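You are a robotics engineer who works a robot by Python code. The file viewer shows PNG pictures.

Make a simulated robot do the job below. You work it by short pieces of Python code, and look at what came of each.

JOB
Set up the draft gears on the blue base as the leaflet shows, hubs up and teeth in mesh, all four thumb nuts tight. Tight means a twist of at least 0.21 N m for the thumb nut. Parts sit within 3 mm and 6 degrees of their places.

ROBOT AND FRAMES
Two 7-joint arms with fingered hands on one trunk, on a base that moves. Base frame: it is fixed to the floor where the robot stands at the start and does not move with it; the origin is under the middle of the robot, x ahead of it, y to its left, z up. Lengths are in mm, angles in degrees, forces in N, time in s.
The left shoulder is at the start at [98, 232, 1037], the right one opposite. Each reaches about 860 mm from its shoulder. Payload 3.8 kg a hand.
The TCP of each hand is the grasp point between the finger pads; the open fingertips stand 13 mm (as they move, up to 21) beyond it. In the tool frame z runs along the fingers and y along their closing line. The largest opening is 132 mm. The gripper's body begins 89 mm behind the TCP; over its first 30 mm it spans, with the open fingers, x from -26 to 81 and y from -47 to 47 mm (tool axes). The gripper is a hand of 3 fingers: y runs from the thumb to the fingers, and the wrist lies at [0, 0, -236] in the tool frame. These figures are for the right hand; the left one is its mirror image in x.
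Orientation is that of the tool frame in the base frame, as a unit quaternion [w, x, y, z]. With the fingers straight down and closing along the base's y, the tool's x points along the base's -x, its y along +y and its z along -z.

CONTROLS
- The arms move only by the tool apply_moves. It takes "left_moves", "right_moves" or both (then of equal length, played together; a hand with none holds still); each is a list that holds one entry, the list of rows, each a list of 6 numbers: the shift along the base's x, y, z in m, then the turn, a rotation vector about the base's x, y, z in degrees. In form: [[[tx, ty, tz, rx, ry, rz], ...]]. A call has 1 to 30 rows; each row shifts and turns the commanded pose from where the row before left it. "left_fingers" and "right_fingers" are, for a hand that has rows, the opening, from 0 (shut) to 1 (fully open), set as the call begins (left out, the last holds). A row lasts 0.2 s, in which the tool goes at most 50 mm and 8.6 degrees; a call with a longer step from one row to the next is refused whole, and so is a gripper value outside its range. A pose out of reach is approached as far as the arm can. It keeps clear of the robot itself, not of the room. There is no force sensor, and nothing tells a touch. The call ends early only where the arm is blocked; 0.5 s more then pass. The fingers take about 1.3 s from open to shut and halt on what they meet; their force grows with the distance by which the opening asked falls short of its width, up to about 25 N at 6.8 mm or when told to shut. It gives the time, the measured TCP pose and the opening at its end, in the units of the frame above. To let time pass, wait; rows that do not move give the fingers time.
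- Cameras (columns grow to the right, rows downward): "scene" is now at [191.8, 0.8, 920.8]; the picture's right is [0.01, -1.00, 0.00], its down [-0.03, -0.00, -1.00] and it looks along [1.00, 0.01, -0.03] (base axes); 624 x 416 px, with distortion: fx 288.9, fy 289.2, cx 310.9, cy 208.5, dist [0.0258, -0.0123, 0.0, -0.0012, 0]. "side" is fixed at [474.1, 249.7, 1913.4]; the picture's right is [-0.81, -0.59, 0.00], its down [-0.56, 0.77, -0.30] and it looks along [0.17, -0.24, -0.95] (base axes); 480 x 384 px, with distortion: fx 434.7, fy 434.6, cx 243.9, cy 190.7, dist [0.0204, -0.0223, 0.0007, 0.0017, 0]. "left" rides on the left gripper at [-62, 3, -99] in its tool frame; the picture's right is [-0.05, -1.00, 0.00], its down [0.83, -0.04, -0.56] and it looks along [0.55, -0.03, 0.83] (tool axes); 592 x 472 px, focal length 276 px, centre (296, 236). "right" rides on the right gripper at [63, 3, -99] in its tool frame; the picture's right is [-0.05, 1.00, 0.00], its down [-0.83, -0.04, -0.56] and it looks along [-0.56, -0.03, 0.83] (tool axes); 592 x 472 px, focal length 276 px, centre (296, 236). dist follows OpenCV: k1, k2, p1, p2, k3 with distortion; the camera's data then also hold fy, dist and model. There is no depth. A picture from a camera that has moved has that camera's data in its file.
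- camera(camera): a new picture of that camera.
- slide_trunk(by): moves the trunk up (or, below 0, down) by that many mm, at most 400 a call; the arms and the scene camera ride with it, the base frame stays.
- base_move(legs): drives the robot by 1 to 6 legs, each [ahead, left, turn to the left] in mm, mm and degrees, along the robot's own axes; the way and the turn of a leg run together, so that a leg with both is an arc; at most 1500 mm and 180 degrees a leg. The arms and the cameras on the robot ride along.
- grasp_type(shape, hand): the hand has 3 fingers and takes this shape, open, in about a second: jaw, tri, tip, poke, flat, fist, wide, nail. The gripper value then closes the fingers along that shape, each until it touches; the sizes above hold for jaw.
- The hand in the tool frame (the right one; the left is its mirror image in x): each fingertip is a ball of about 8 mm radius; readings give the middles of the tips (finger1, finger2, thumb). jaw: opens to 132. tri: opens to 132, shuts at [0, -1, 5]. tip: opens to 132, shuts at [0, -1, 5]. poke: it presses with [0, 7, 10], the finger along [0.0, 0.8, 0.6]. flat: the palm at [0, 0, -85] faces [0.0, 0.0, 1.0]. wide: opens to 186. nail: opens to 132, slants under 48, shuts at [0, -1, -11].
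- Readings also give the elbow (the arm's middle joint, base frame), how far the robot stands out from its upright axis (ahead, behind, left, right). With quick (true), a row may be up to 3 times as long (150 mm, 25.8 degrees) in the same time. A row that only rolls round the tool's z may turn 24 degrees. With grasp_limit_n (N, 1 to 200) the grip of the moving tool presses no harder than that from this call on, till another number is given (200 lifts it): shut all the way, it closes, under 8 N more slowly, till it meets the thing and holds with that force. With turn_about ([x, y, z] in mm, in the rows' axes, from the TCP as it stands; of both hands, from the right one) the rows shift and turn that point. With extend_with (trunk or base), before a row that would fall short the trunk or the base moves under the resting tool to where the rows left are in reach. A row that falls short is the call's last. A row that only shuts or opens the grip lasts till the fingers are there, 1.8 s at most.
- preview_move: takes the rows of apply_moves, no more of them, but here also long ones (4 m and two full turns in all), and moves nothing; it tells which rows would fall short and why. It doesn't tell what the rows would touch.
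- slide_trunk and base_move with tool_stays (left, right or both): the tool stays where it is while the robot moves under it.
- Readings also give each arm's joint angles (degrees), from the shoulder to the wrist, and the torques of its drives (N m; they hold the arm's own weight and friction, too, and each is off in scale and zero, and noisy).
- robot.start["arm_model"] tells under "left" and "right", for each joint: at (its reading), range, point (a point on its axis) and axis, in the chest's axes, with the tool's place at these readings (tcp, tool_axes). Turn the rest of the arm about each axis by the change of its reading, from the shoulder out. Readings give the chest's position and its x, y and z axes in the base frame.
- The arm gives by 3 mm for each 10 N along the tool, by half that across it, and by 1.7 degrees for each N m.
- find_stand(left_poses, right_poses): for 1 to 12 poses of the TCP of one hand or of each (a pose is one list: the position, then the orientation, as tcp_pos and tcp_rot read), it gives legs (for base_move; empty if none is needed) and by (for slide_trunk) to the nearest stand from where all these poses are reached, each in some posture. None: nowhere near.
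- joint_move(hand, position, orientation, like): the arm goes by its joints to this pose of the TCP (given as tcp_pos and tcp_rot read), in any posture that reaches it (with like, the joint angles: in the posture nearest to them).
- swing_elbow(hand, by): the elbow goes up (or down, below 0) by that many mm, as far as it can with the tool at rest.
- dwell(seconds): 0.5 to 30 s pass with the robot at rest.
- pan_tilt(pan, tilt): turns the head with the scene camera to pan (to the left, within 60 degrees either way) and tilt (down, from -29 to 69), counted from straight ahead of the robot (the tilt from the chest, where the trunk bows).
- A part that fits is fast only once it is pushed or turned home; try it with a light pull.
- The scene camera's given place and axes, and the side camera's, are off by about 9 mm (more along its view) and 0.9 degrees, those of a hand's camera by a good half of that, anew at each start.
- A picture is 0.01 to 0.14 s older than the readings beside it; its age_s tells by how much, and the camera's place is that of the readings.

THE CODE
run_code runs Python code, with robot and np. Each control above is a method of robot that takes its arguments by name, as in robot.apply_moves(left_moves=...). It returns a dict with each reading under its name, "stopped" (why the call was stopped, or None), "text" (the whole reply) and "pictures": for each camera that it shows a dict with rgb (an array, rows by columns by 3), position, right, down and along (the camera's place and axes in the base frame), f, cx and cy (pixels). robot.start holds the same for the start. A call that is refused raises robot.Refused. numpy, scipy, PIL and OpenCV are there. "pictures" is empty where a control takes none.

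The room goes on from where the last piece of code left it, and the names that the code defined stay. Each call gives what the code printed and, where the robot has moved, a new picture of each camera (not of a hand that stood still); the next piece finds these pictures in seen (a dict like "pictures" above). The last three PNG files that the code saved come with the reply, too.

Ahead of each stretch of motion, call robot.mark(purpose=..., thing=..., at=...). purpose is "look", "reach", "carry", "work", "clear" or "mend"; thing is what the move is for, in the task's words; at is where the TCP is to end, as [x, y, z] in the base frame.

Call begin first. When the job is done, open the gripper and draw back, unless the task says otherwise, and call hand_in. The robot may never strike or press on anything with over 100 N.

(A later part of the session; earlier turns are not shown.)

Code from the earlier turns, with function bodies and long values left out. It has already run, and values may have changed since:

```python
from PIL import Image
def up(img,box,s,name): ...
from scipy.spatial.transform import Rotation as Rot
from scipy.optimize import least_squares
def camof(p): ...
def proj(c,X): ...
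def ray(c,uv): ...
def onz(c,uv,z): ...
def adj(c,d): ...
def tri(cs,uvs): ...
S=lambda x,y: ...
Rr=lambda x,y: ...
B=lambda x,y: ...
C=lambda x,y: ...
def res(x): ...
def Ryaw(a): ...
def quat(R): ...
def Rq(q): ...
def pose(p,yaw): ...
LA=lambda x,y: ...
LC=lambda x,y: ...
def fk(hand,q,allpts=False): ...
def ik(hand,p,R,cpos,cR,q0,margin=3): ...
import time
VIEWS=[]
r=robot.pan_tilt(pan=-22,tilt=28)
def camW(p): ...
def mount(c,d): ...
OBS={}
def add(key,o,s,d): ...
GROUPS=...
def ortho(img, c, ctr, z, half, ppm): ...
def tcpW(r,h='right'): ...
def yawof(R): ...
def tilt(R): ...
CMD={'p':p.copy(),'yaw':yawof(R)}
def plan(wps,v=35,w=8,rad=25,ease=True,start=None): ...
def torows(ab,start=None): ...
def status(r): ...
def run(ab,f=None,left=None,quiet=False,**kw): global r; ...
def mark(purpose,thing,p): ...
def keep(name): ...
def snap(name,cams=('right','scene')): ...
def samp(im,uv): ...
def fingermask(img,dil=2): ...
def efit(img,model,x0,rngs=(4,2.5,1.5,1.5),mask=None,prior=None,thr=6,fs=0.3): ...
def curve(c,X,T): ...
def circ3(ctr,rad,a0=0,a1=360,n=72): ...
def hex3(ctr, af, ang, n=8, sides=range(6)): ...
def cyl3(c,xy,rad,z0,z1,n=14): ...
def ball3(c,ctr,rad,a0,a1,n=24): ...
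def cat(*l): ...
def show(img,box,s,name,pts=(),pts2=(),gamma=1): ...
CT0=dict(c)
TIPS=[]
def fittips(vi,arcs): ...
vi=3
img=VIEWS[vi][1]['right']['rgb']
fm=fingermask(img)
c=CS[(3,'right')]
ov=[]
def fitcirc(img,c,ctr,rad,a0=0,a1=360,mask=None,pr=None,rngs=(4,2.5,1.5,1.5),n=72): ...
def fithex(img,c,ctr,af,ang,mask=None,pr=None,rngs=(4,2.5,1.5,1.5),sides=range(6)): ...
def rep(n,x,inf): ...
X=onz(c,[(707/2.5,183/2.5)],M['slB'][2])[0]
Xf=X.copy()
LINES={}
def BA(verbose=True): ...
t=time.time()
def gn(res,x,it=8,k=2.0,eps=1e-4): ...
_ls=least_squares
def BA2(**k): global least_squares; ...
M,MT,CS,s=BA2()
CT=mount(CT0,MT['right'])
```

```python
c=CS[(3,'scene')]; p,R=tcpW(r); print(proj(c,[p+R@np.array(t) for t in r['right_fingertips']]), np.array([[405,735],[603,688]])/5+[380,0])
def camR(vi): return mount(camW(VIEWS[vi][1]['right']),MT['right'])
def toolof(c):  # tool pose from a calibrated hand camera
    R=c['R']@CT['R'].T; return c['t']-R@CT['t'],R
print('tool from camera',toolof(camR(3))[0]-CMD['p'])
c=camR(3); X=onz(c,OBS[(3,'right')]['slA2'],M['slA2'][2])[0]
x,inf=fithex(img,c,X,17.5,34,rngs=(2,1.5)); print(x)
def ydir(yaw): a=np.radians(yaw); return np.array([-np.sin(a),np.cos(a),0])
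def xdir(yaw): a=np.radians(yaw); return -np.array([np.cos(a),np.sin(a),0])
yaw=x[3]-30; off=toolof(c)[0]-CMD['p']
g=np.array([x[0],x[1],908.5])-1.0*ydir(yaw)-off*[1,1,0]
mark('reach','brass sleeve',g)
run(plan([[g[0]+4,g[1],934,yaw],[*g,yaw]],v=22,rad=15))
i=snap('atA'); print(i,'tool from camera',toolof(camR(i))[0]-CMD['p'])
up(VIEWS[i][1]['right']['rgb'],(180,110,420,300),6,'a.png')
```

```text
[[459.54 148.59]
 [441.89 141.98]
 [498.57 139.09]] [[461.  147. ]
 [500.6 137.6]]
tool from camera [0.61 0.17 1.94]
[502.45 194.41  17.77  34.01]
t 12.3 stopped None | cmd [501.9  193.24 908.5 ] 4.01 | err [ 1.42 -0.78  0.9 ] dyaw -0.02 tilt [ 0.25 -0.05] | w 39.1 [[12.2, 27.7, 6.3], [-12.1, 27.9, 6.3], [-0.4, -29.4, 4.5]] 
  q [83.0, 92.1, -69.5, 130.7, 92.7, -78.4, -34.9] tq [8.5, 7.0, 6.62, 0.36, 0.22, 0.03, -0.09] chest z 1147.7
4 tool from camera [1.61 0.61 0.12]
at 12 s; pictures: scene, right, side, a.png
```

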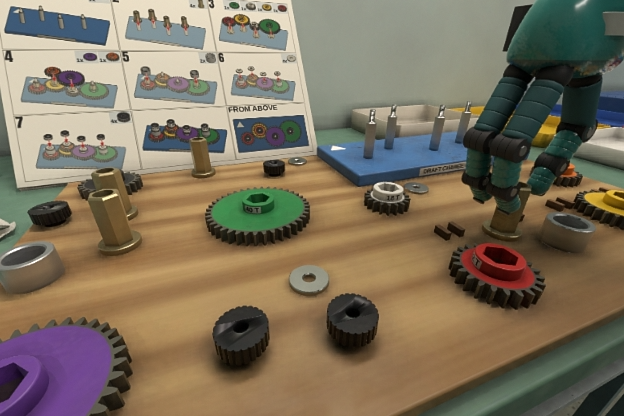

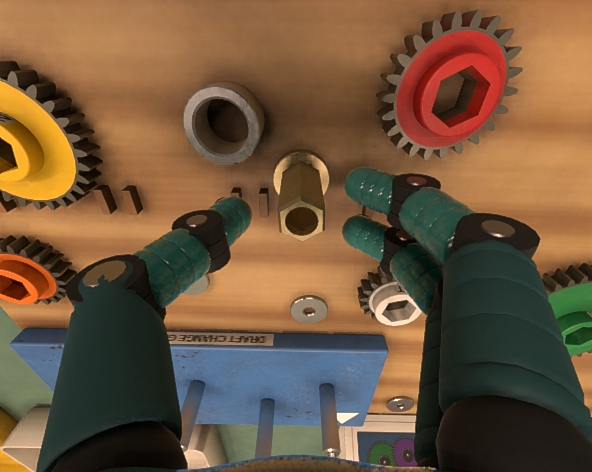

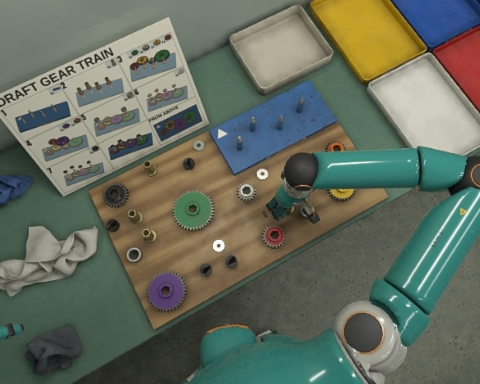

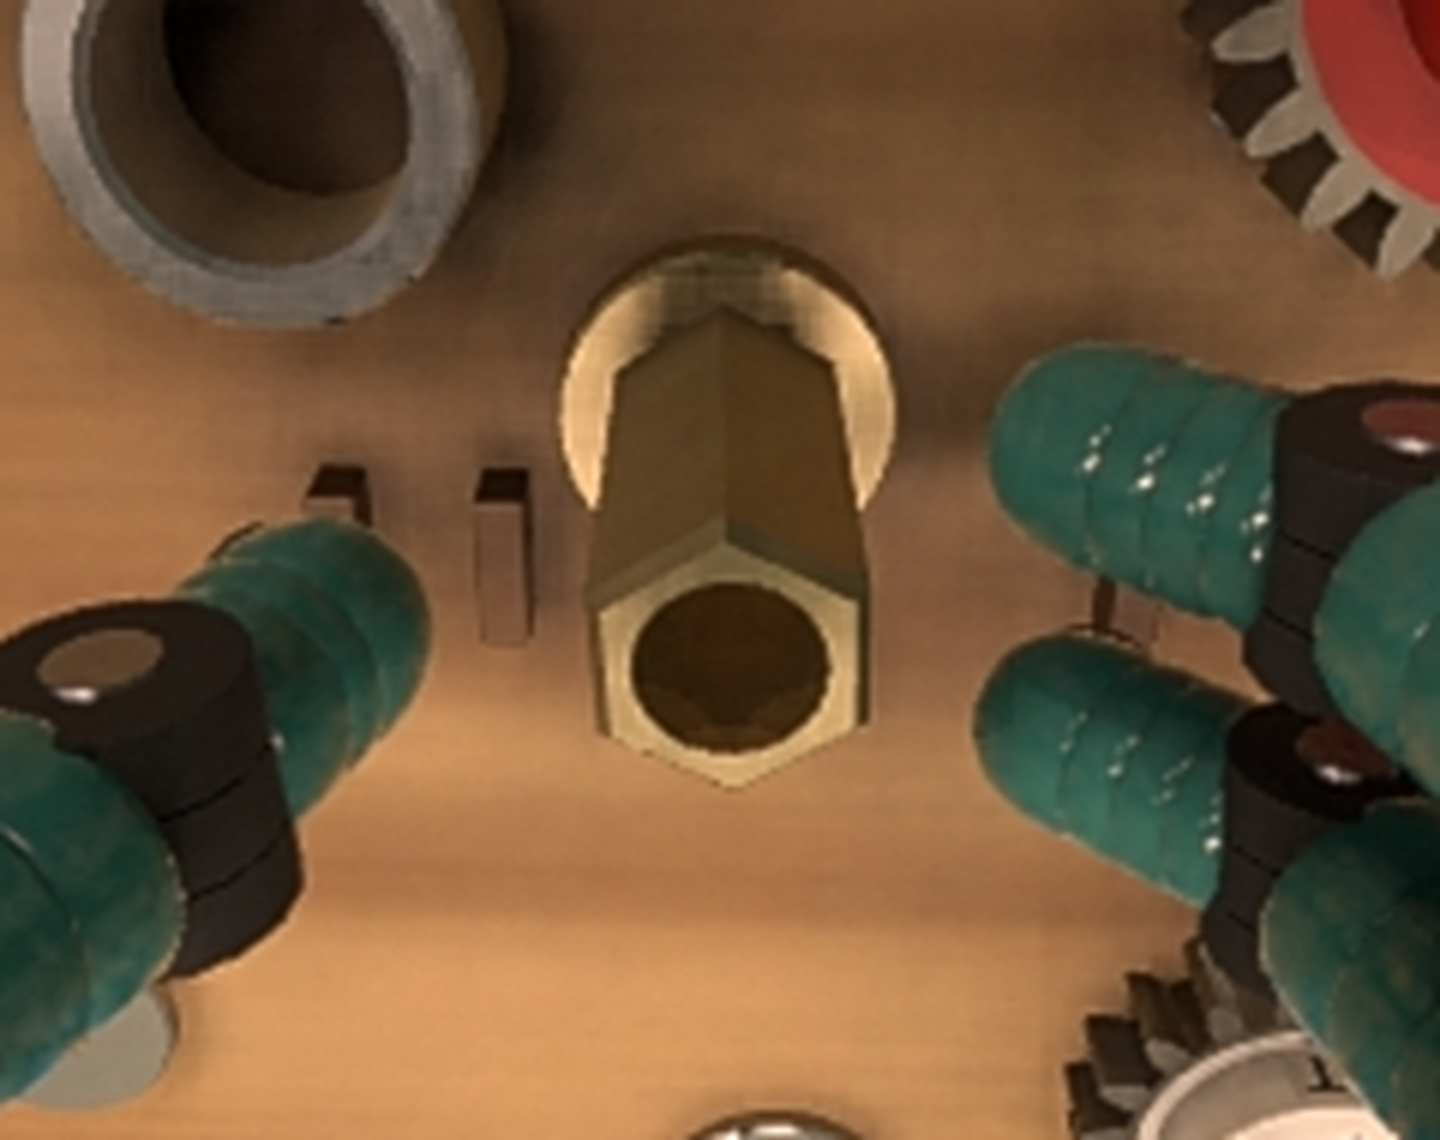

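```python
vi=4; img=VIEWS[vi][1]['right']['rgb']; fm=fingermask(img); c=camR(vi); ov=[]
def autoobs(vi,items,verbose=True):
    img=VIEWS[vi][1]['right']['rgb']; fm=fingermask(img); c=camR(vi); out=[]
    for it in items:
        n=it[0]
        if it[1]=='hex': x,inf=fithex(img,c,M[n],it[2],it[3],mask=fm,rngs=(4,2.5,1.5,1.5))
        else: x,inf=fitcirc(img,c,M[n],it[2],mask=fm)
        if verbose: print(n,x,'d',x[:2]-M[n][:2],inf['inl'],inf['n'],'%.2f'%inf['med'])
        OBS.setdefault((vi,'right'),{})[n]=proj(c,[x[0],x[1],M[n][2]])[0]; out.append(inf['p'])
    return out
def studlines(vi,ks,zr=(3,45)):
    img=VIEWS[vi][1]['right']['rgb']; fm=fingermask(img); c=camR(vi); out=[]; LINES[(vi,'right')]=[]
    for k in ks:
        b=M['s'+k+'b']; z0,z1=zr[k] if isinstance(zr,dict) else zr; zm=(z0+z1)/2
        x,inf=efit(img,lambda x:cat(curve(c,*cyl3(c,x[:2],x[4],b[2]+z0,b[2]+zm-1)),curve(c,*cyl3(c,x[2:4],x[4],b[2]+zm+1,b[2]+z1))),[*b[:2],*b[:2],6.8],prior=[2,2,2,2,.2],rngs=(3,2,1.5),mask=fm,thr=4)
        print('stud',k,x[:2]-b[:2],x[2:4]-b[:2],x[4:],inf['inl'],inf['n']); out.append(inf['p'])
        LINES[(vi,'right')].append((k,proj(c,[[*x[:2],b[2]+(z0+zm)/2],[*x[2:4],b[2]+(z1+zm)/2]])))
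    OBS.setdefault((vi,'right'),{})
    return out
ov+=autoobs(vi,[('slA2','c',7.15),('spA','c',16.5),('wB','c',14.5),('wC','c',14.5),('red','hex',20.5,30),('white','hex',20.5,0)])
ov+=studlines(vi,'123',{'1':(3,40),'2':(3,35),'3':(3,38)})
x,inf=fithex(img,c,M['slA2'],17.8,34,rngs=(3,2,1.5)); print(x); pT,RT=toolof(c); print('in tool',RT.T@(np.r_[x[:2],M['slA2'][2]]-pT))
xf,inf=efit(img,lambda y:curve(c,*cat(circ3([x[0],x[1],y[0]],y[1],60,130,20),circ3([x[0],x[1],y[0]],y[1],140,230,20),circ3([x[0],x[1],y[0]],y[1],240,305,20))),[867,15.5]); print('flange top z,r',xf); ov.append(inf['p'])
show(img,(170,0,530,260),4,'a.png',ov); show(img,(170,260,450,472),5,'b.png',ov)
```

```text
slA2 [502.95 194.94   7.05] d [0.54 0.17] 72 72 0.09
spA [472.48 158.53  16.5 ] d [1.  0.4] 61 72 0.22
wB [612.14 204.52  14.52] d [-0.07  0.53] 66 72 0.24
wC [759.99 312.07  16.18] d [-2.19  1.41] 45 69 0.34
red [457.97 259.61  20.43  27.76] d [0.96 0.44] 48 48 0.04
white [588.94 264.22  20.17  17.38] d [0.55 0.57] 48 48 0.06
stud 1 [-0.11  0.49] [-0.14  0.45] [6.86] 53 55
stud 2 [-0.07  0.61] [0.02 0.57] [6.86] 56 56
stud 3 [0.36 0.63] [-0.1   0.68] [6.86] 42 47
[502.92 195.02  17.65  34.02]
in tool [ 0.49  1.2  -3.73]
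flange top z,r [868.16  15.45]
at 12 s; pictures: a.png, b.png
```

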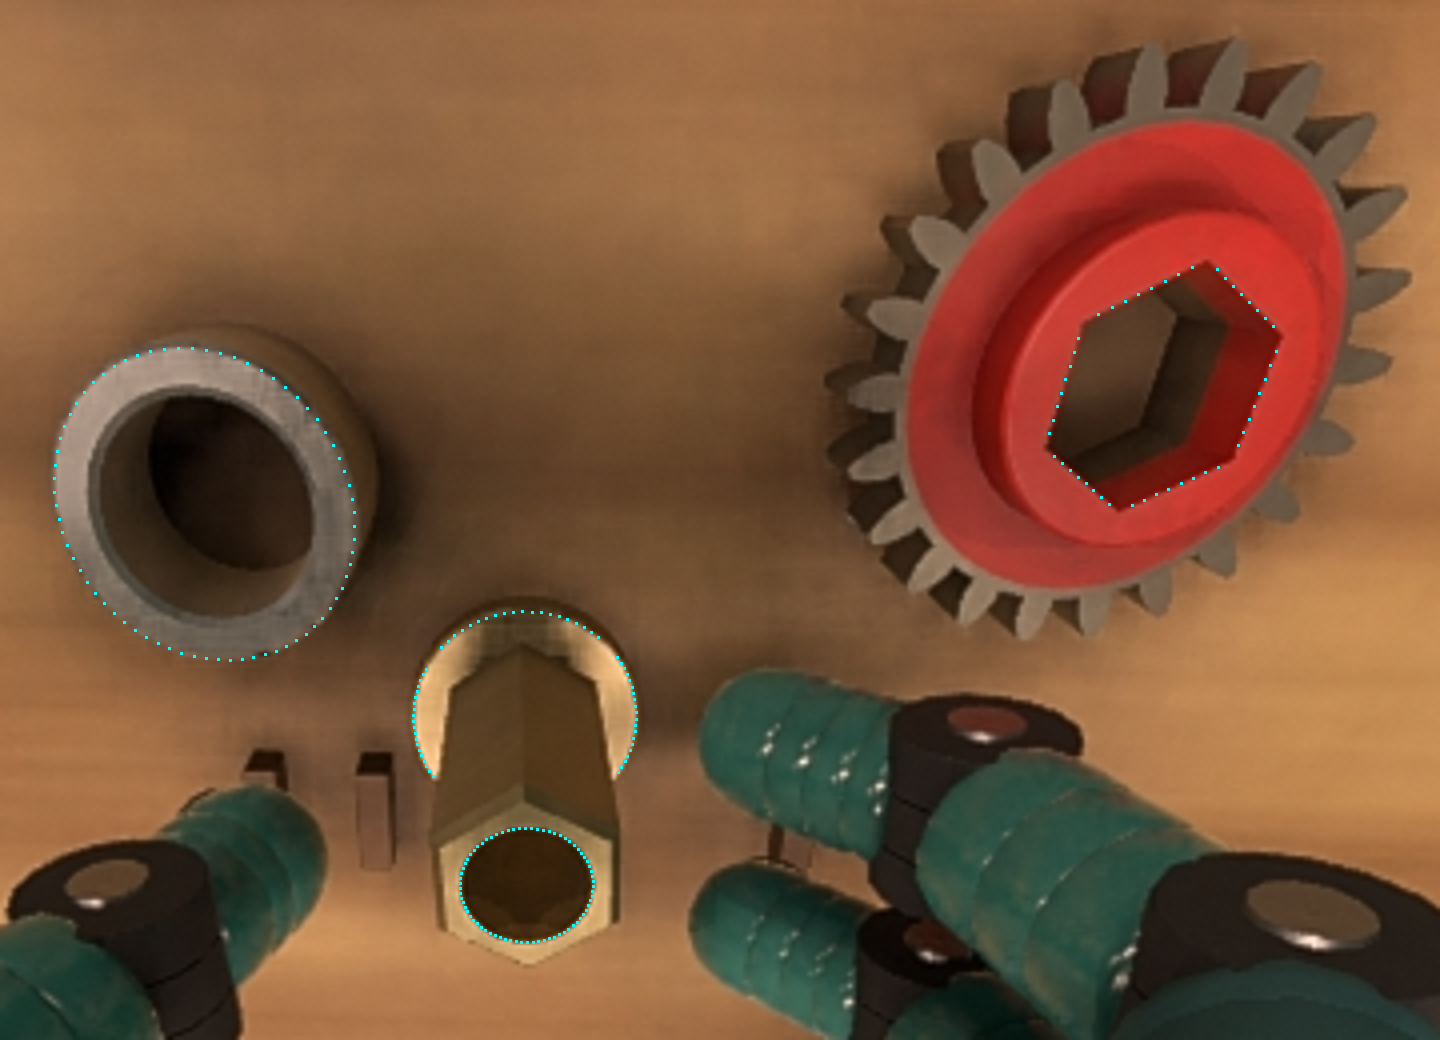

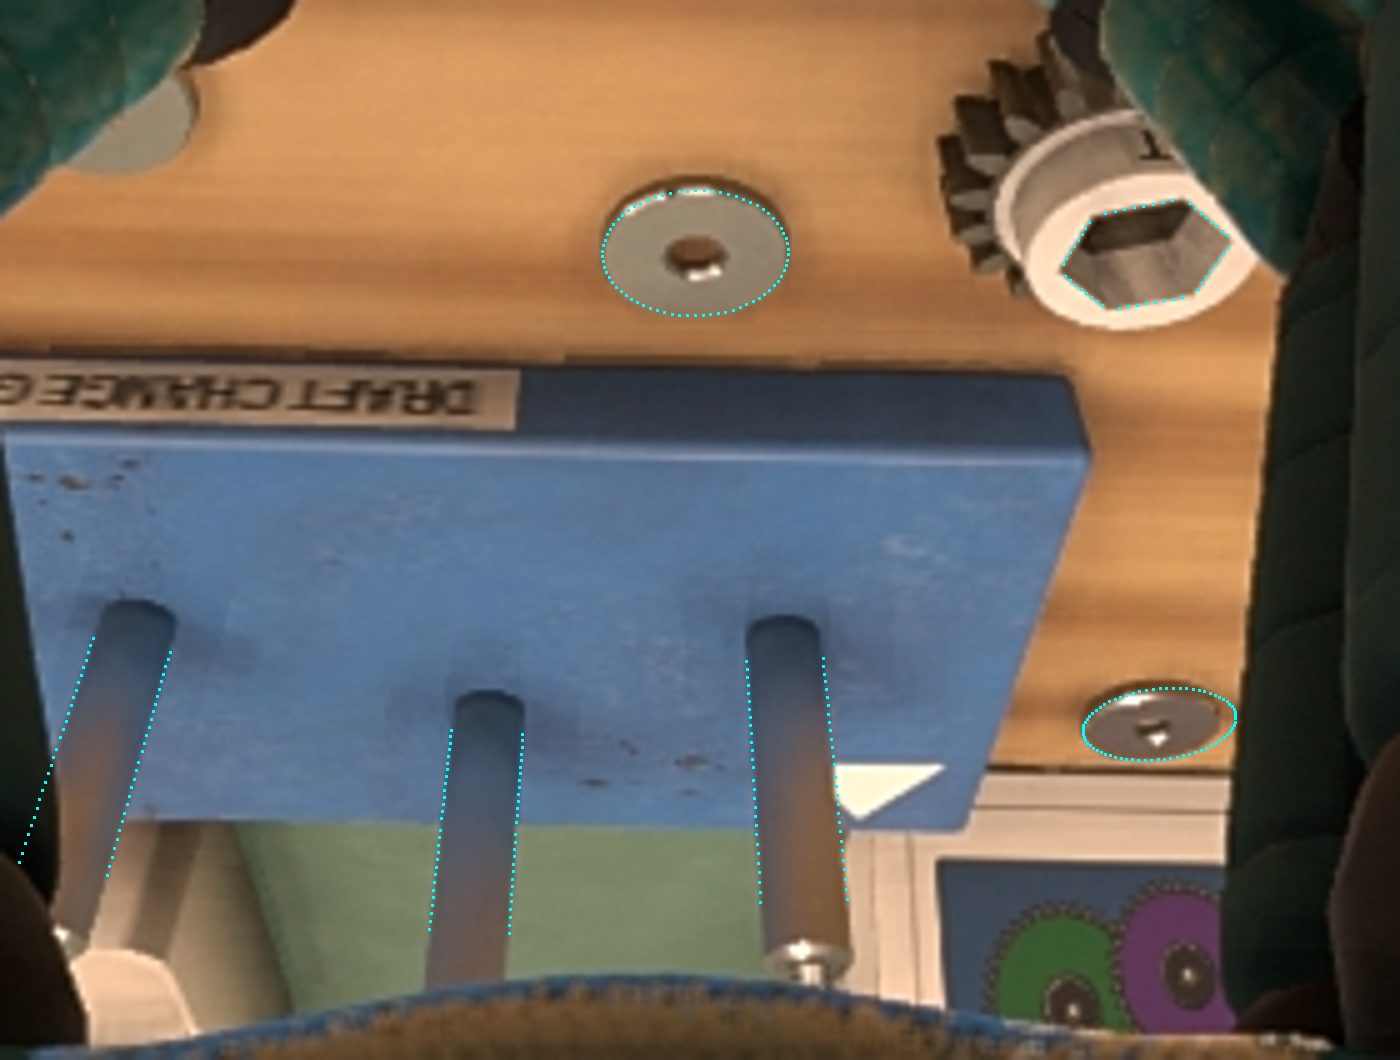

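```python
OBS[(4,'right')].pop('wC'); LINES[(4,'right')]=LINES[(4,'right')][:2]
add((4,'right'),(170,260),5,dict(t2=(945,765),t3=(858,819)))
M,MT,CS,s=BA2(verbose=False); CT=mount(CT0,MT['right']); print(MT['right'],[M[k] for k in ['s1b','s2b','s3b','s4b','slA2','wB']])
def here(): return np.r_[CMD['p'],CMD['yaw']]
mark('reach','brass sleeve',CMD['p'])
run([here()],f=0)
i=snap('gripA')
if 10<r['right_width']<24:
    tgt=np.r_[M['s4b'][:2]-[1.0,0.4]-(1.0*ydir(0))[:2],1000,0]
    mark('carry','brass sleeve',tgt)
    run(plan([here()+[0,0,50,0],[tgt[0]-45,tgt[1]+35,1008,0],tgt],v=35,rad=35))
    j=snap('overS4')
    up(VIEWS[j][1]['right']['rgb'],(180,90,420,280),6,'b.png')
up(VIEWS[i][1]['right']['rgb'],(180,110,420,300),5,'a.png')
```

```text
[-0.73  4.04 -3.29 -0.3  -0.3  -0.27] [array([698.84, 223.89, 882.15]), array([728.18, 168.82, 882.18]), array([697.76, 105.91, 882.15]), array([715.51,  35.55, 882.14]), array([502.84, 194.82, 912.29]), array([612.73, 204.23, 866.55])]
t 13.8 stopped None | cmd [501.9  193.24 908.5 ] 4.01 | err [ 0.97 -0.99  1.  ] dyaw -0.02 tilt [ 0.25 -0.05] | w 12.1 [[12.4, 11.8, 4.1], [-12.0, 13.2, 4.9], [0.1, -13.8, 3.4]] 
  q [83.0, 92.2, -69.5, 130.8, 92.7, -78.4, -34.9] tq [8.69, 6.26, 6.79, 0.14, 0.08, 0.1, -0.13] chest z 1147.7
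t 16.4 stopped None | cmd [ 714.51   34.15 1000.  ] 0.0 | err [ 1.19 -0.12  0.6 ] dyaw 0.23 tilt [ 0.14 -0.09] | w 12.1 [[11.2, 11.2, 5.4], [-12.0, 13.2, 4.9], [0.1, -13.8, 3.4]] 
  q [95.1, 72.7, -68.0, 58.3, 94.3, -96.3, -82.3] tq [14.96, 7.31, 6.39, 0.19, 0.0, 0.15, -0.08] chest z 1151.5
at 16 s; pictures: scene, right, side, b.png, a.png
```

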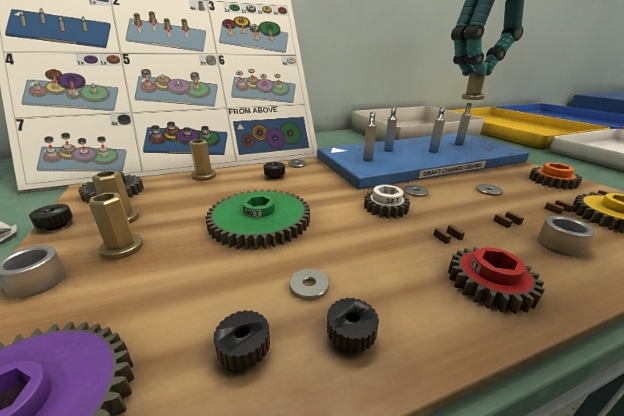

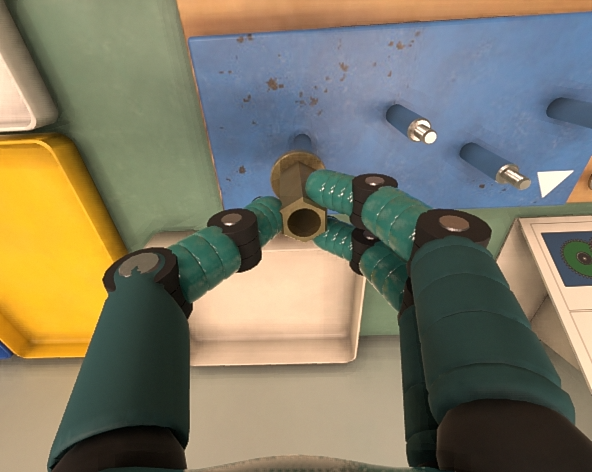

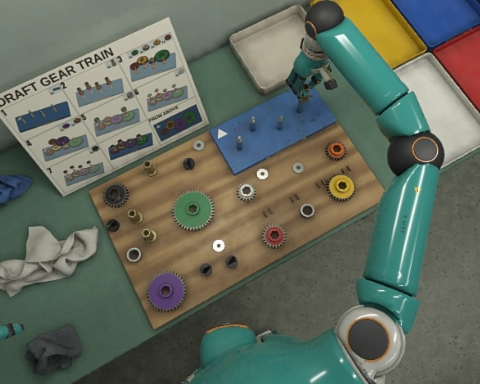

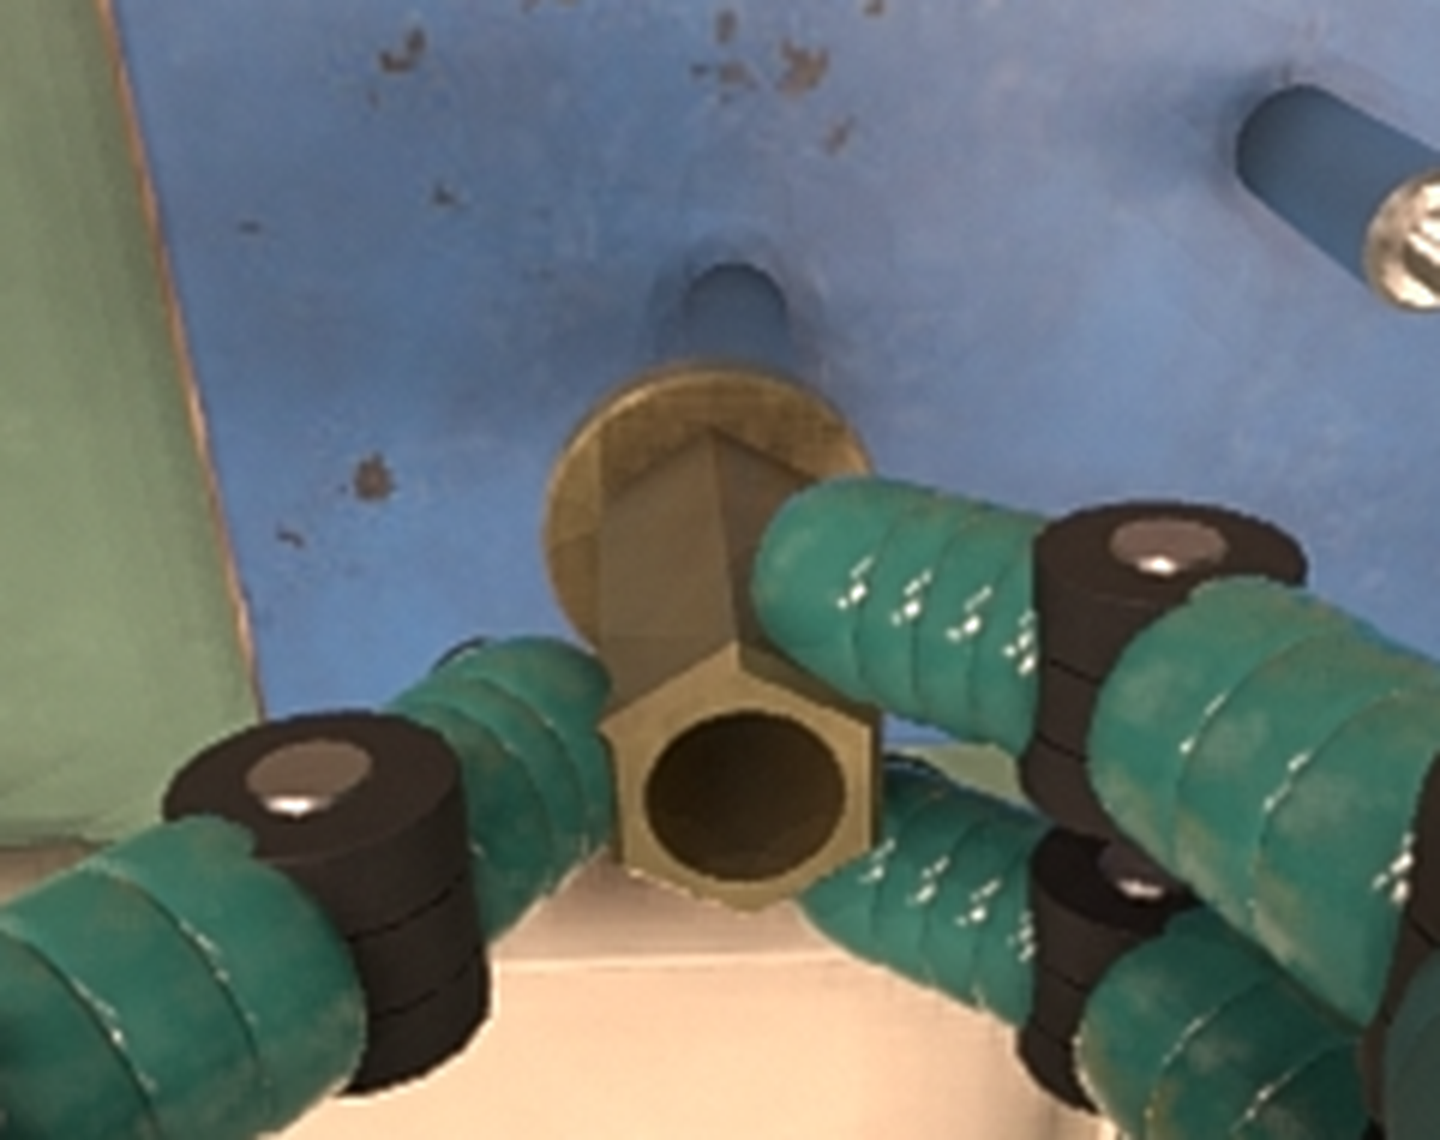

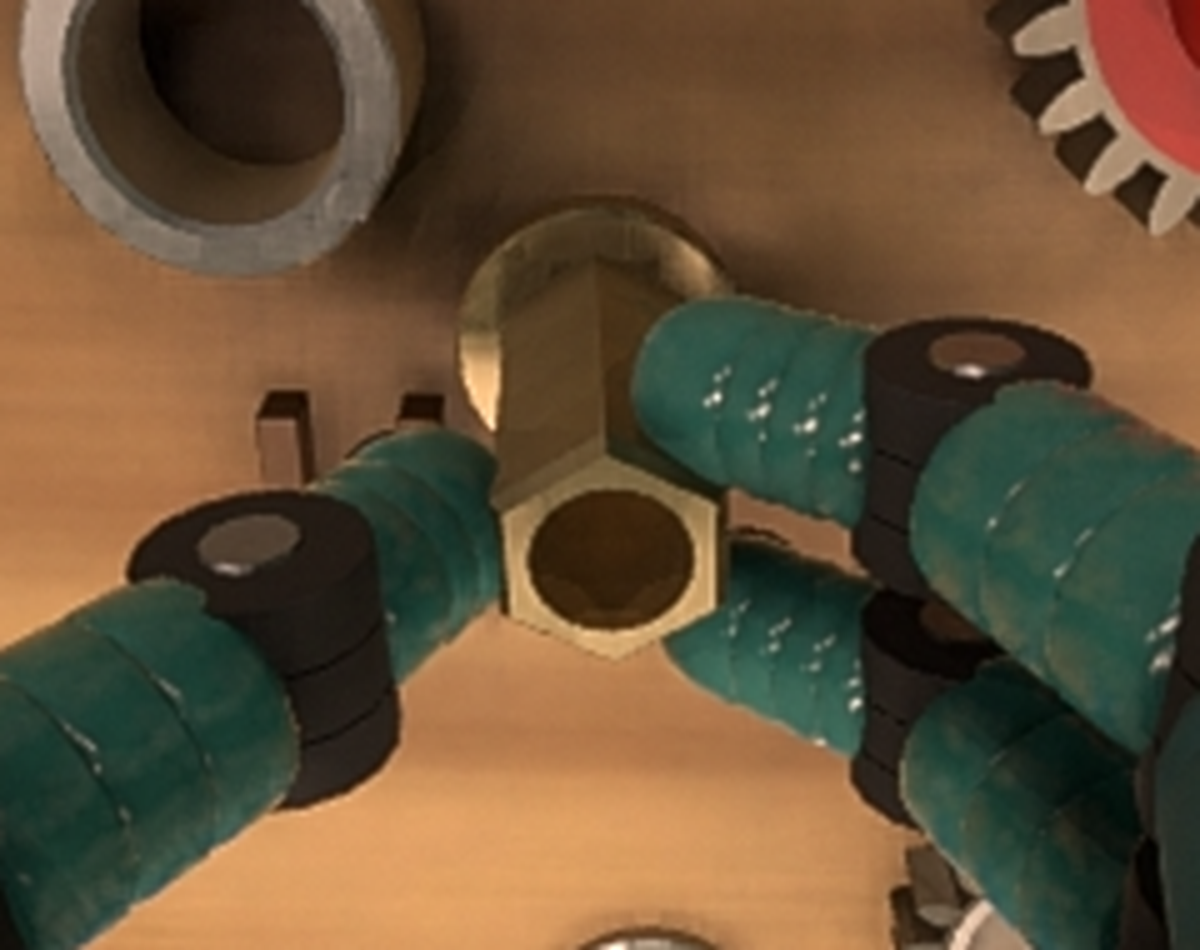

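```python
def rotxy(a,b): return Rot.from_rotvec(np.radians([a,b,0])).as_matrix()
def place(XT,p,R): return XT[0]@R.T+p, XT[1]@R.T
SL=dict(af=17.65,rb=7.07,rf=15.45,hf=44.15,rs=15.9,hs=47.5,AF=19.8)
def sleeve_model(c,p,R,yaw,d=SL,ang=None):
    # p top centre; R tilt; yaw: camera side is at yaw+180; a flat normal at ang
    a=yaw+180; ang=yaw+30 if ang is None else ang
    parts=[hex3([0,0,0],d['af'],ang),circ3([0,0,0],d['rb'],n=40),circ3([0,0,-d['hf']],d['rf'],a+62,a+115,14),circ3([0,0,-d['hf']],d['rf'],a-75,a-62,3),circ3([0,0,-d['hs']],d['rs'],a-55,a+45,28)]
    X=[];
    for da in (150,210,270):
        b=np.radians(ang+da-0); 
    for da in (0,60):
        b=np.radians(ang+150+da)
        for z in np.linspace(-4,-40,12): X.append([d['AF']/np.sqrt(3)*np.cos(b),d['AF']/np.sqrt(3)*np.sin(b),z])
    parts.append((np.array(X),np.tile([0,0,1.],(len(X),1))))
    return curve(c,*place(cat(*parts),p,R))
img=VIEWS[4][1]['right']['rgb']; c=camR(4); x,_=fithex(img,c,M['slA2'],17.7,34,rngs=(2,1.5)); p0=np.r_[x[:2],M['slA2'][2]]
ks=['af','rb','rf','hf','rs','hs','AF']
y,inf=efit(img,lambda y:sleeve_model(c,p0,np.eye(3),4,dict(zip(ks,y)),x[3]),[SL[k] for k in ks],rngs=(2,1.5,1),thr=4); print(y,inf['inl'],inf['n']); SL=dict(zip(ks,y))
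a=show(img,(250,135,360,255),7,None,[inf['p']])
def fitsleeve(vi,x0=None):
    img=VIEWS[vi][1]['right']['rgb']; c=camR(vi); pT,RT=toolof(c); yaw=yawof(RT); fm=fingermask(img,1)
    if x0 is None: x0=[0,2,-3.7,0,0,0]
    def mk(x): return sleeve_model(c,pT+RT@x[:3],rotxy(x[3],x[4]),yaw,SL,yaw+30+x[5])
    x,inf=efit(img,mk,x0,rngs=(5,3,2,1.5,1),mask=fm,thr=4,prior=[9,9,1.,20,20,20])
    top=pT+RT@x[:3]; bot=top+rotxy(x[3],x[4])@[0,0,-49]
    print('sleeve in tool',x,'top',top,'bottom',bot,inf['inl'],inf['n'],'%.2f'%inf['med'])
    return x,top,bot,inf
x5,top,bot,inf=fitsleeve(5)
x6,top,bot,inf=fitsleeve(6,[0,2,-3.7,-3,0,0])
b=show(VIEWS[6][1]['right']['rgb'],(250,125,360,245),7,None,[inf['p']],gamma=.8)
Image.fromarray(np.hstack([np.array(a),np.array(b)])).save('a.png')
img=VIEWS[6][1]['right']['rgb']; c=camR(6); ov=[]
def studmodel(c,k,xy=None,zr=(3,40),rad=6.87,zb=None):
    b=M['s'+k+'b'].copy()
    if xy is not None: b[:2]=xy
    if zb is not None: b[2]=zb
    d=c['t']-b; a=np.degrees(np.arctan2(d[1],d[0]))
    return curve(c,*cat(cyl3(c,b,rad,b[2]+zr[0],b[2]+zr[1],n=max(3,int((zr[1]-zr[0])/3))),circ3(b,rad,a-75,a+75,14)))
for k,zr in (('4',(1,14)),('3',(2,42)),('2',(2,42)),('1',(2,20))):
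    x,inf=efit(img,lambda x:studmodel(c,k,x,zr),M['s'+k+'b'][:2],rngs=(3,2,1.5),thr=4); print(k,x,x-M['s'+k+'b'][:2],inf['inl'],inf['n']); ov.append(inf['p'])
show(img,(270,80,592,210),4.5,'b.png',ov)
```

```text
[17.67  7.06 15.38 43.73 14.07 50.32 19.92] 151 157
sleeve in tool [ 0.31  1.39 -3.94 -1.37  0.65 -0.47] top [502.63 194.96 912.66] bottom [502.07 193.78 863.67] 142 152 0.12
sleeve in tool [ 0.34  2.22 -4.65 -2.82  0.91 -0.2 ] top [ 714.29   36.19 1005.61] bottom [713.51  33.78 956.67] 137 146 0.15
4 [715.03  36.75] [-0.48  1.2 ] 19 19
3 [697.19 106.84] [-0.57  0.93] 40 40
2 [727.65 169.74] [-0.53  0.92] 40 40
1 [698.16 224.62] [-0.69  0.73] 26 26
at 16 s; pictures: a.png, b.png
```

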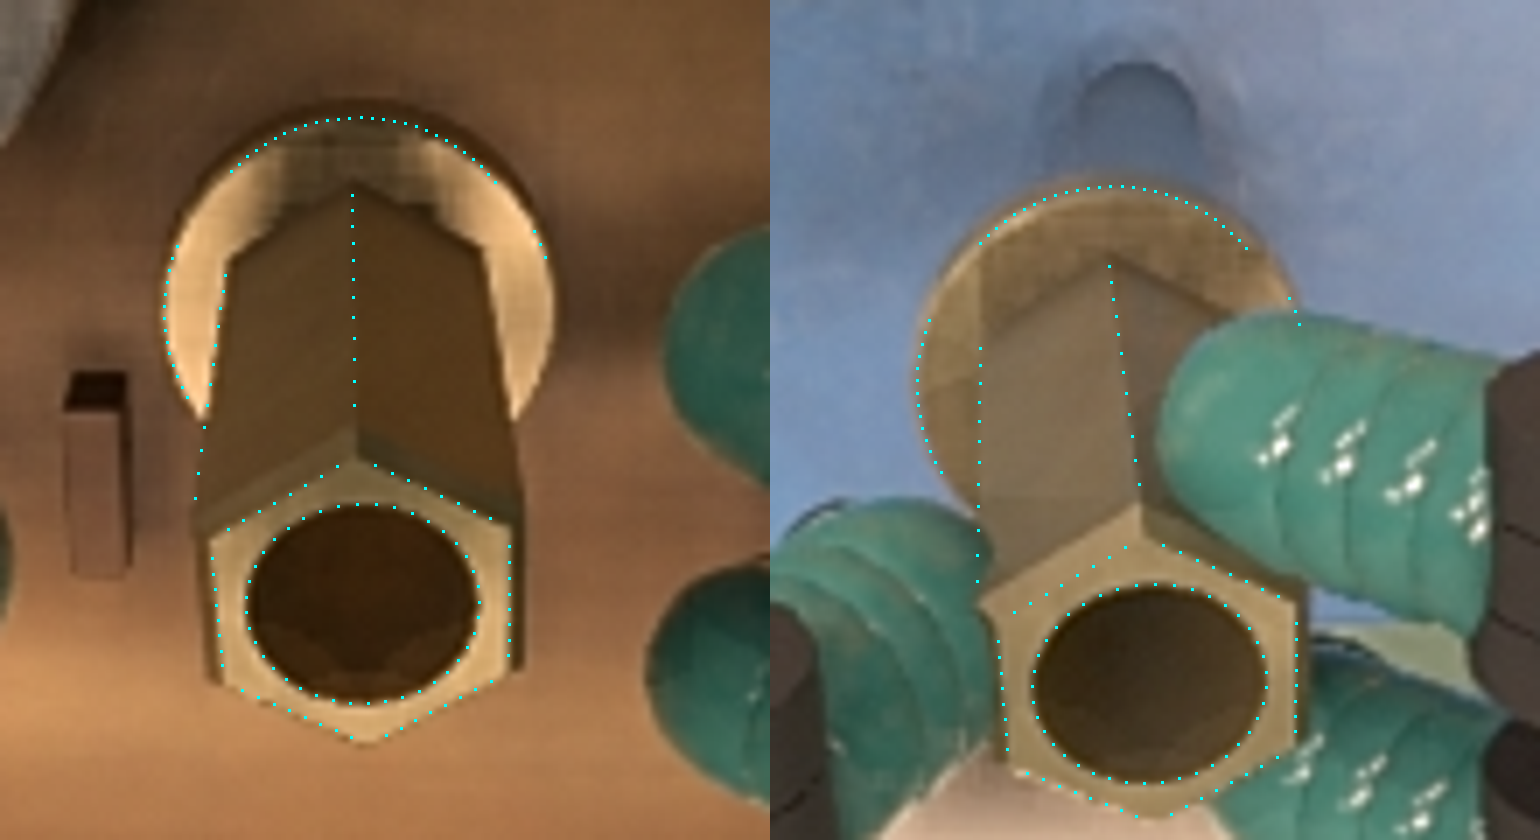

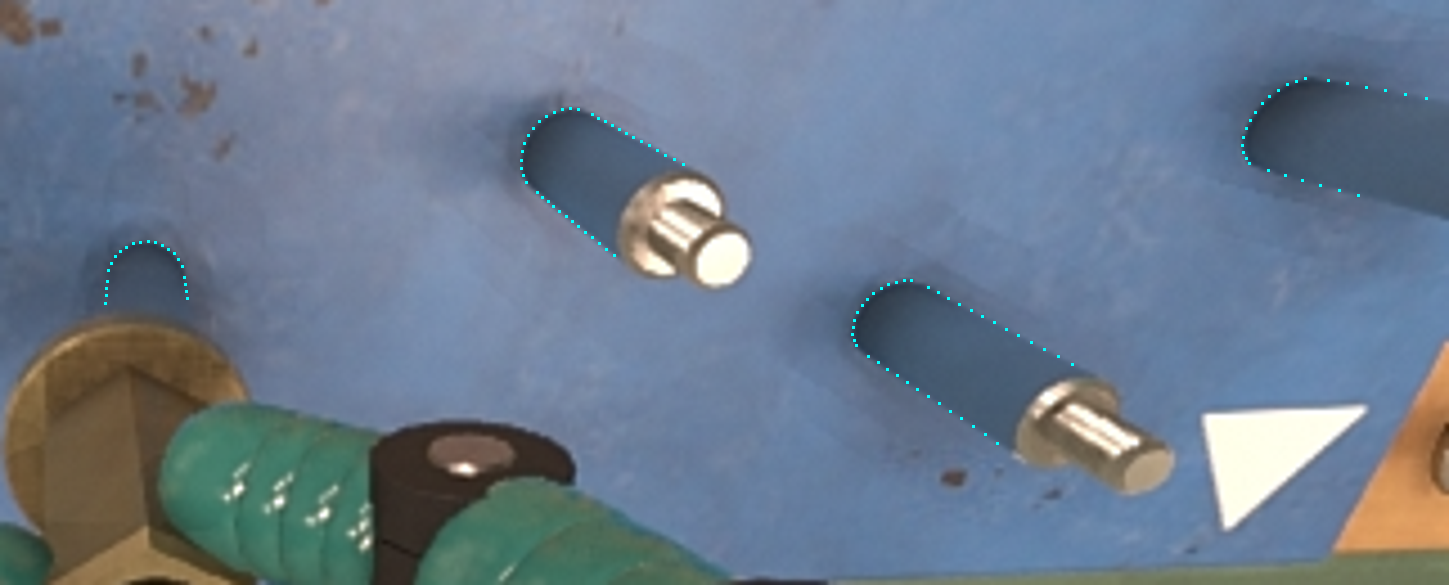

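```python
def sleeve_model(c,p,R,yaw,d=None,ang=None):
    d=d or SL; a=yaw+180; ang=yaw+30 if ang is None else ang
    parts=[hex3([0,0,0],d['af'],ang),circ3([0,0,0],d['rb'],n=40),circ3([0,0,-d['hs']+1],d['rs'],a+80,a+105,10),circ3([0,0,-d['hs']],d['rs'],a-62,a+70,40)]
    X=[]
    for da in (0,60):
        b=np.radians(ang+150+da)
        for z in np.linspace(-4,-40,12): X.append([d['AF']/np.sqrt(3)*np.cos(b),d['AF']/np.sqrt(3)*np.sin(b),z])
    parts.append((np.array(X),np.tile([0,0,1.],(len(X),1))))
    return curve(c,*place(cat(*parts),p,R))
img=VIEWS[4][1]['right']['rgb']; c=camR(4); x,_=fithex(img,c,M['slA2'],17.7,34,rngs=(2,1.5)); p0=np.r_[x[:2],M['slA2'][2]]
y,inf=efit(img,lambda y:curve(c,*circ3(p0-[0,0,y[0]],y[1],184-62,184+62,40)),[49,16],rngs=(1.2,1,1),thr=3,prior=[9,.1]); print(y,inf['inl'],inf['n'])
SL.update(hs=y[0],rs=y[1]); a=show(img,(250,135,360,255),7,None,[inf['p']],gamma=.6)
vi=6; img=VIEWS[vi][1]['right']['rgb']; c=camR(vi)
OBS[(6,'right')]={}; LINES[(6,'right')]=[]
for k,zr in (('4',(1,14)),('3',(2,42)),('2',(2,42)),('1',(2,20))):
    x,inf=efit(img,lambda x:studmodel(c,k,x,zr),M['s'+k+'b'][:2],rngs=(3,2,1.5),thr=4); OBS[(6,'right')]['s'+k+'b']=proj(c,[*x,M['s'+k+'b'][2]])[0]
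    if k in '23': LINES[(6,'right')].append((k,proj(c,[[*x,890],[*x,920]])))
add((6,'right'),(270,80),4.5,dict(s3t=(721,258),s2t=(1143,467),t1=(1202,413),t2=(1368,407),t3=(1226,531)))
for k in list(OBS):
    if k!=(6,'right'):
        for n in ['s1t','s2t','s3t','s4t']:
            if k[0]==3 and k[1]=='right': continue
            if k[0] in(0,2) and k[1]=='right': continue
M,MT,CS,s=BA2(); CT=mount(CT0,MT['right']); print(CT['t'],[M[k] for k in ['s1b','s2b','s3b','s4b','s3t','slA2','wB']])
x6,top,bot,inf=fitsleeve(6,[0.3,2.2,-4.6,-2.8,0.9,0])
b=show(VIEWS[6][1]['right']['rgb'],(250,125,360,245),7,None,[inf['p']],gamma=.8)
Image.fromarray(np.hstack([np.array(a),np.array(b)])).save('a.png')
c=camR(6); x,inf=efit(img,lambda x:studmodel(c,'4',x,(1,14)),M['s4b'][:2],rngs=(3,2,1.5),thr=4); print('stud',x,toolof(c)[0]-CMD['p'])
up(VIEWS[6][1]['scene']['rgb'],(420,30,520,160),8,'b.png')
```

```text
[49.2  15.97] 31 31
mount [-0.94  4.03 -3.28 -0.32 -0.22 -0.32] rms 0.7109008692310655
(0, 'side') [ 0.62 -0.3  -1.22 -0.12  0.09  0.03]
(0, 'right') [ 1.71 -0.21  0.13 -0.07  0.06  0.04]
(0, 'scene') [-0.93 -1.43  0.85 -0.07 -0.06  0.03]
(2, 'right') [-0.27  0.01  0.03  0.02 -0.05 -0.03]
(2, 'scene') [-0.01 -0.65 -0.57  0.02 -0.12 -0.06]
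(3, 'right') [ 0.65  0.03  0.36 -0.    0.05  0.01]
(3, 'scene') [ 0.1   0.41  1.36  0.1   0.05 -0.14]
(4, 'right') [ 0.01 -0.02 -0.57 -0.03 -0.01  0.02]
(6, 'right') [-0.32 -0.09  0.15  0.    0.01 -0.  ]
tips [-0.36 -1.51 -1.57 -0.11  2.05  1.16  2.61 -0.33 -1.78  0.8  -1.39  1.4 ]
[  61.02    2.38 -103.97] [array([698.18, 224.31, 882.25]), array([727.43, 169.47, 882.28]), array([697.21, 106.72, 882.24]), array([715.12,  36.47, 882.22]), array([697.21, 106.72, 946.48]), array([502.85, 195.  , 912.6 ]), array([612.6 , 204.61, 866.92])]
sleeve in tool [-0.16  2.17 -3.87 -2.65 -0.85  0.16] top [ 714.79   36.14 1004.83] bottom [715.51  33.87 955.88] 137 153 0.14
stud [715.06  36.78] [ 0.13 -0.18  0.96]
at 16 s; pictures: a.png, b.png
```

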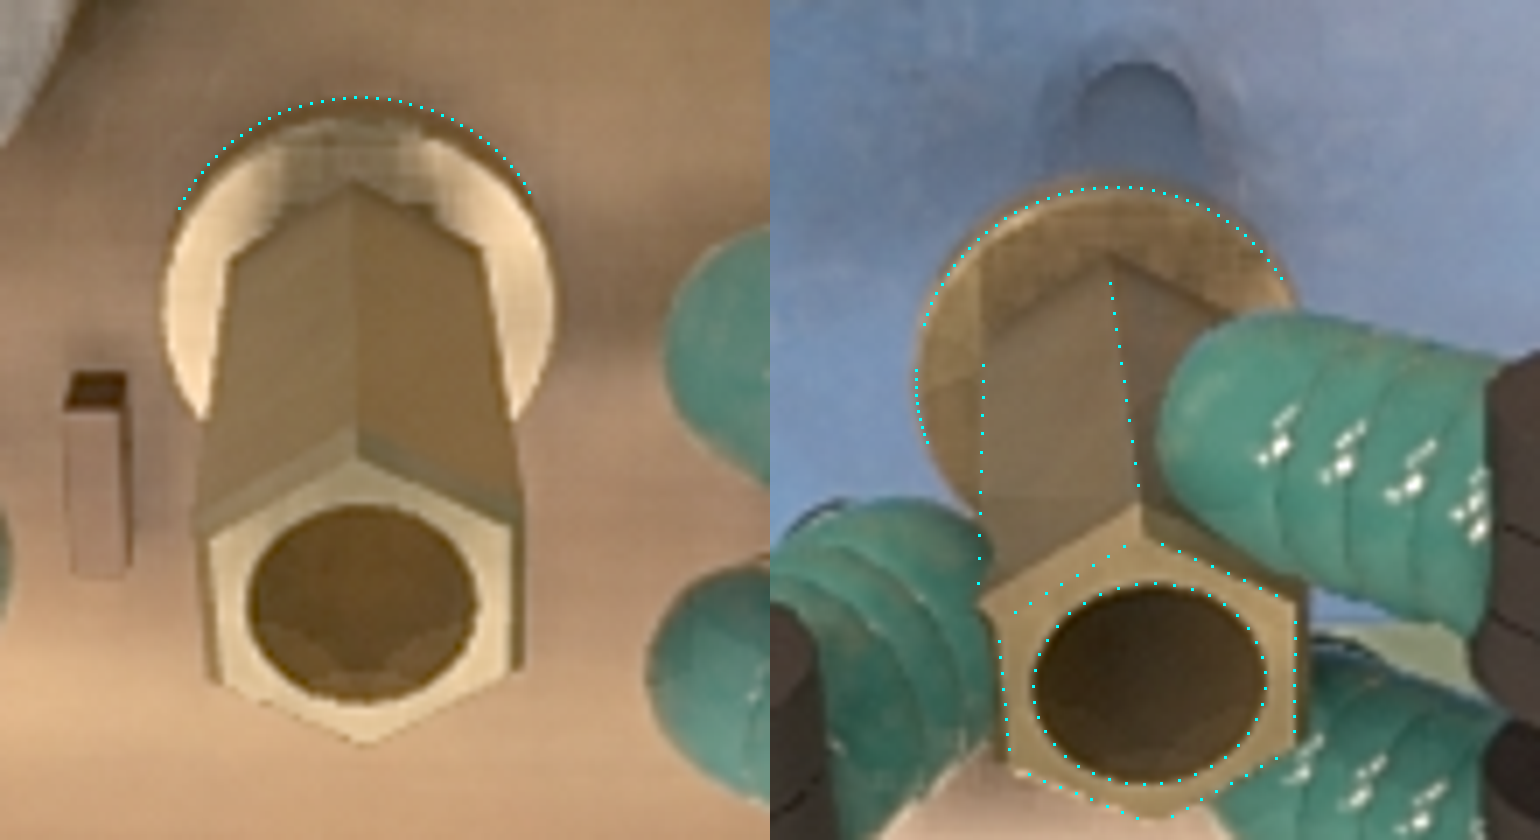

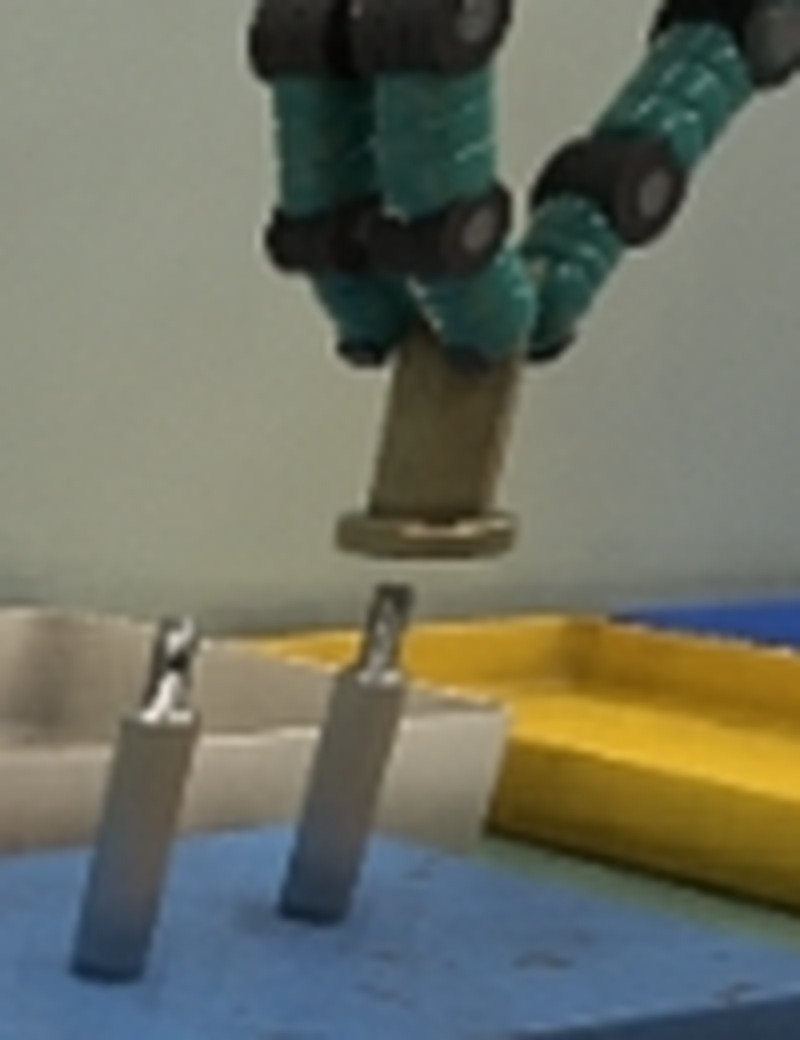

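```python
def sleeve_model(c,p,R,yaw,d=None,ang=None):
    d=d or SL; a=yaw+180; ang=yaw+30 if ang is None else ang
    parts=[hex3([0,0,0],d['af'],ang),circ3([0,0,0],d['rb'],n=40),circ3([0,0,-46.5],d['rs'],a+85,a+110,10),circ3([0,0,-d['hs']],d['rs'],a-55,a+65,40),circ3([0,0,-d['hf']],d['rf'],a-40,a+45,20)]
    X=[]
    for da in (0,60):
        b=np.radians(ang+150+da)
        for z in np.linspace(-4,-40,12): X.append([d['AF']/np.sqrt(3)*np.cos(b),d['AF']/np.sqrt(3)*np.sin(b),z])
    parts.append((np.array(X),np.tile([0,0,1.],(len(X),1))))
    return curve(c,*place(cat(*parts),p,R))
def chroma(img):
    f=img.astype(float); return np.dstack([f*0.5,(f[...,0]-f[...,2])*1.2])
def fitsleeve(vi,x0=None):
    img=VIEWS[vi][1]['right']['rgb']; c=camR(vi); pT,RT=toolof(c); yaw=yawof(RT); fm=fingermask(img,1)
    if x0 is None: x0=[0,2,-3.7,-2,0,0]
    def mk(x): return sleeve_model(c,pT+RT@x[:3],Rot.from_euler('z',yaw,degrees=True).as_matrix()@rotxy(x[3],x[4])@Rot.from_euler('z',-yaw,degrees=True).as_matrix(),yaw,SL,yaw+30+x[5])
    im=chroma(img); x1,inf=efit(im,mk,x0,rngs=(5,3,2),mask=fm,thr=4,prior=[9,9,1.,20,20,20]); best=None
    for d in (-1.5,0,1.5):
        x,inf=efit(im,mk,x1+[0,0,0,0,d,0],rngs=(1.2,1,1),mask=fm,thr=3,prior=[9,9,1.,20,20,20])
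        if best is None or inf['inl']>best[1]['inl']: best=(x,inf)
    x,inf=best; Rz=Rot.from_euler('z',yaw,degrees=True).as_matrix(); Rs=Rz@rotxy(x[3],x[4])@Rz.T
    top=pT+RT@x[:3]; bot=top+Rs@[0,0,-49]
    print('sleeve in tool',x,'top',top,'bottom',bot,inf['inl'],inf['n'],'%.2f'%inf['med'])
    return x,top,bot,inf
x4,_,_,inf=fitsleeve(4,[.5,1.2,-3.7,0,0,0])
x6,top,bot,inf=fitsleeve(6)
show(VIEWS[6][1]['right']['rgb'],(250,125,360,245),7,'a.png',[inf['p']],gamma=.8)
# head camera check
im=VIEWS[6][1]['scene']['rgb']; cs=mount(camW(VIEWS[6][1]['scene']),MT['scene'])
b=M['s4b']; xs,i1=efit(im,lambda x:curve(cs,*cyl3(cs,x,6.87,b[2]+4,b[2]+44)),b[:2],prior=[3,3],rngs=(3,2,1.5),thr=4)
xb,i2=efit(im,lambda x:curve(cs,*cyl3(cs,x,16,bot[2]+1.8,bot[2]+3.8,4)),bot[:2],prior=[3,3],rngs=(3,2,1.5),thr=4)
d=b[:2]-cs['t'][:2]; d/=np.linalg.norm(d); lat=np.array([-d[1],d[0]]); print('lateral dir',lat,'head cam',(xb-xs)@lat,'hand cam',(bot[:2]-[715.06,36.78])@lat)
show(im,(440,60,510,150),9,'b.png',[i1['p'],i2['p']])
```

```text
sleeve in tool [ 0.41  1.14 -3.58  0.05  0.07 -0.2 ] top [503.01 194.96 912.19] bottom [502.94 195.   863.19] 164 169 0.13
sleeve in tool [ 0.09  2.17 -4.25 -2.81  0.15 -0.13] top [ 714.54   36.14 1005.21] bottom [714.42  33.73 956.27] 135 162 0.17
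lateral dir [0.75 0.66] head cam -2.8675267946682066 hand cam -2.500338649959243
at 16 s; pictures: a.png, b.png
```

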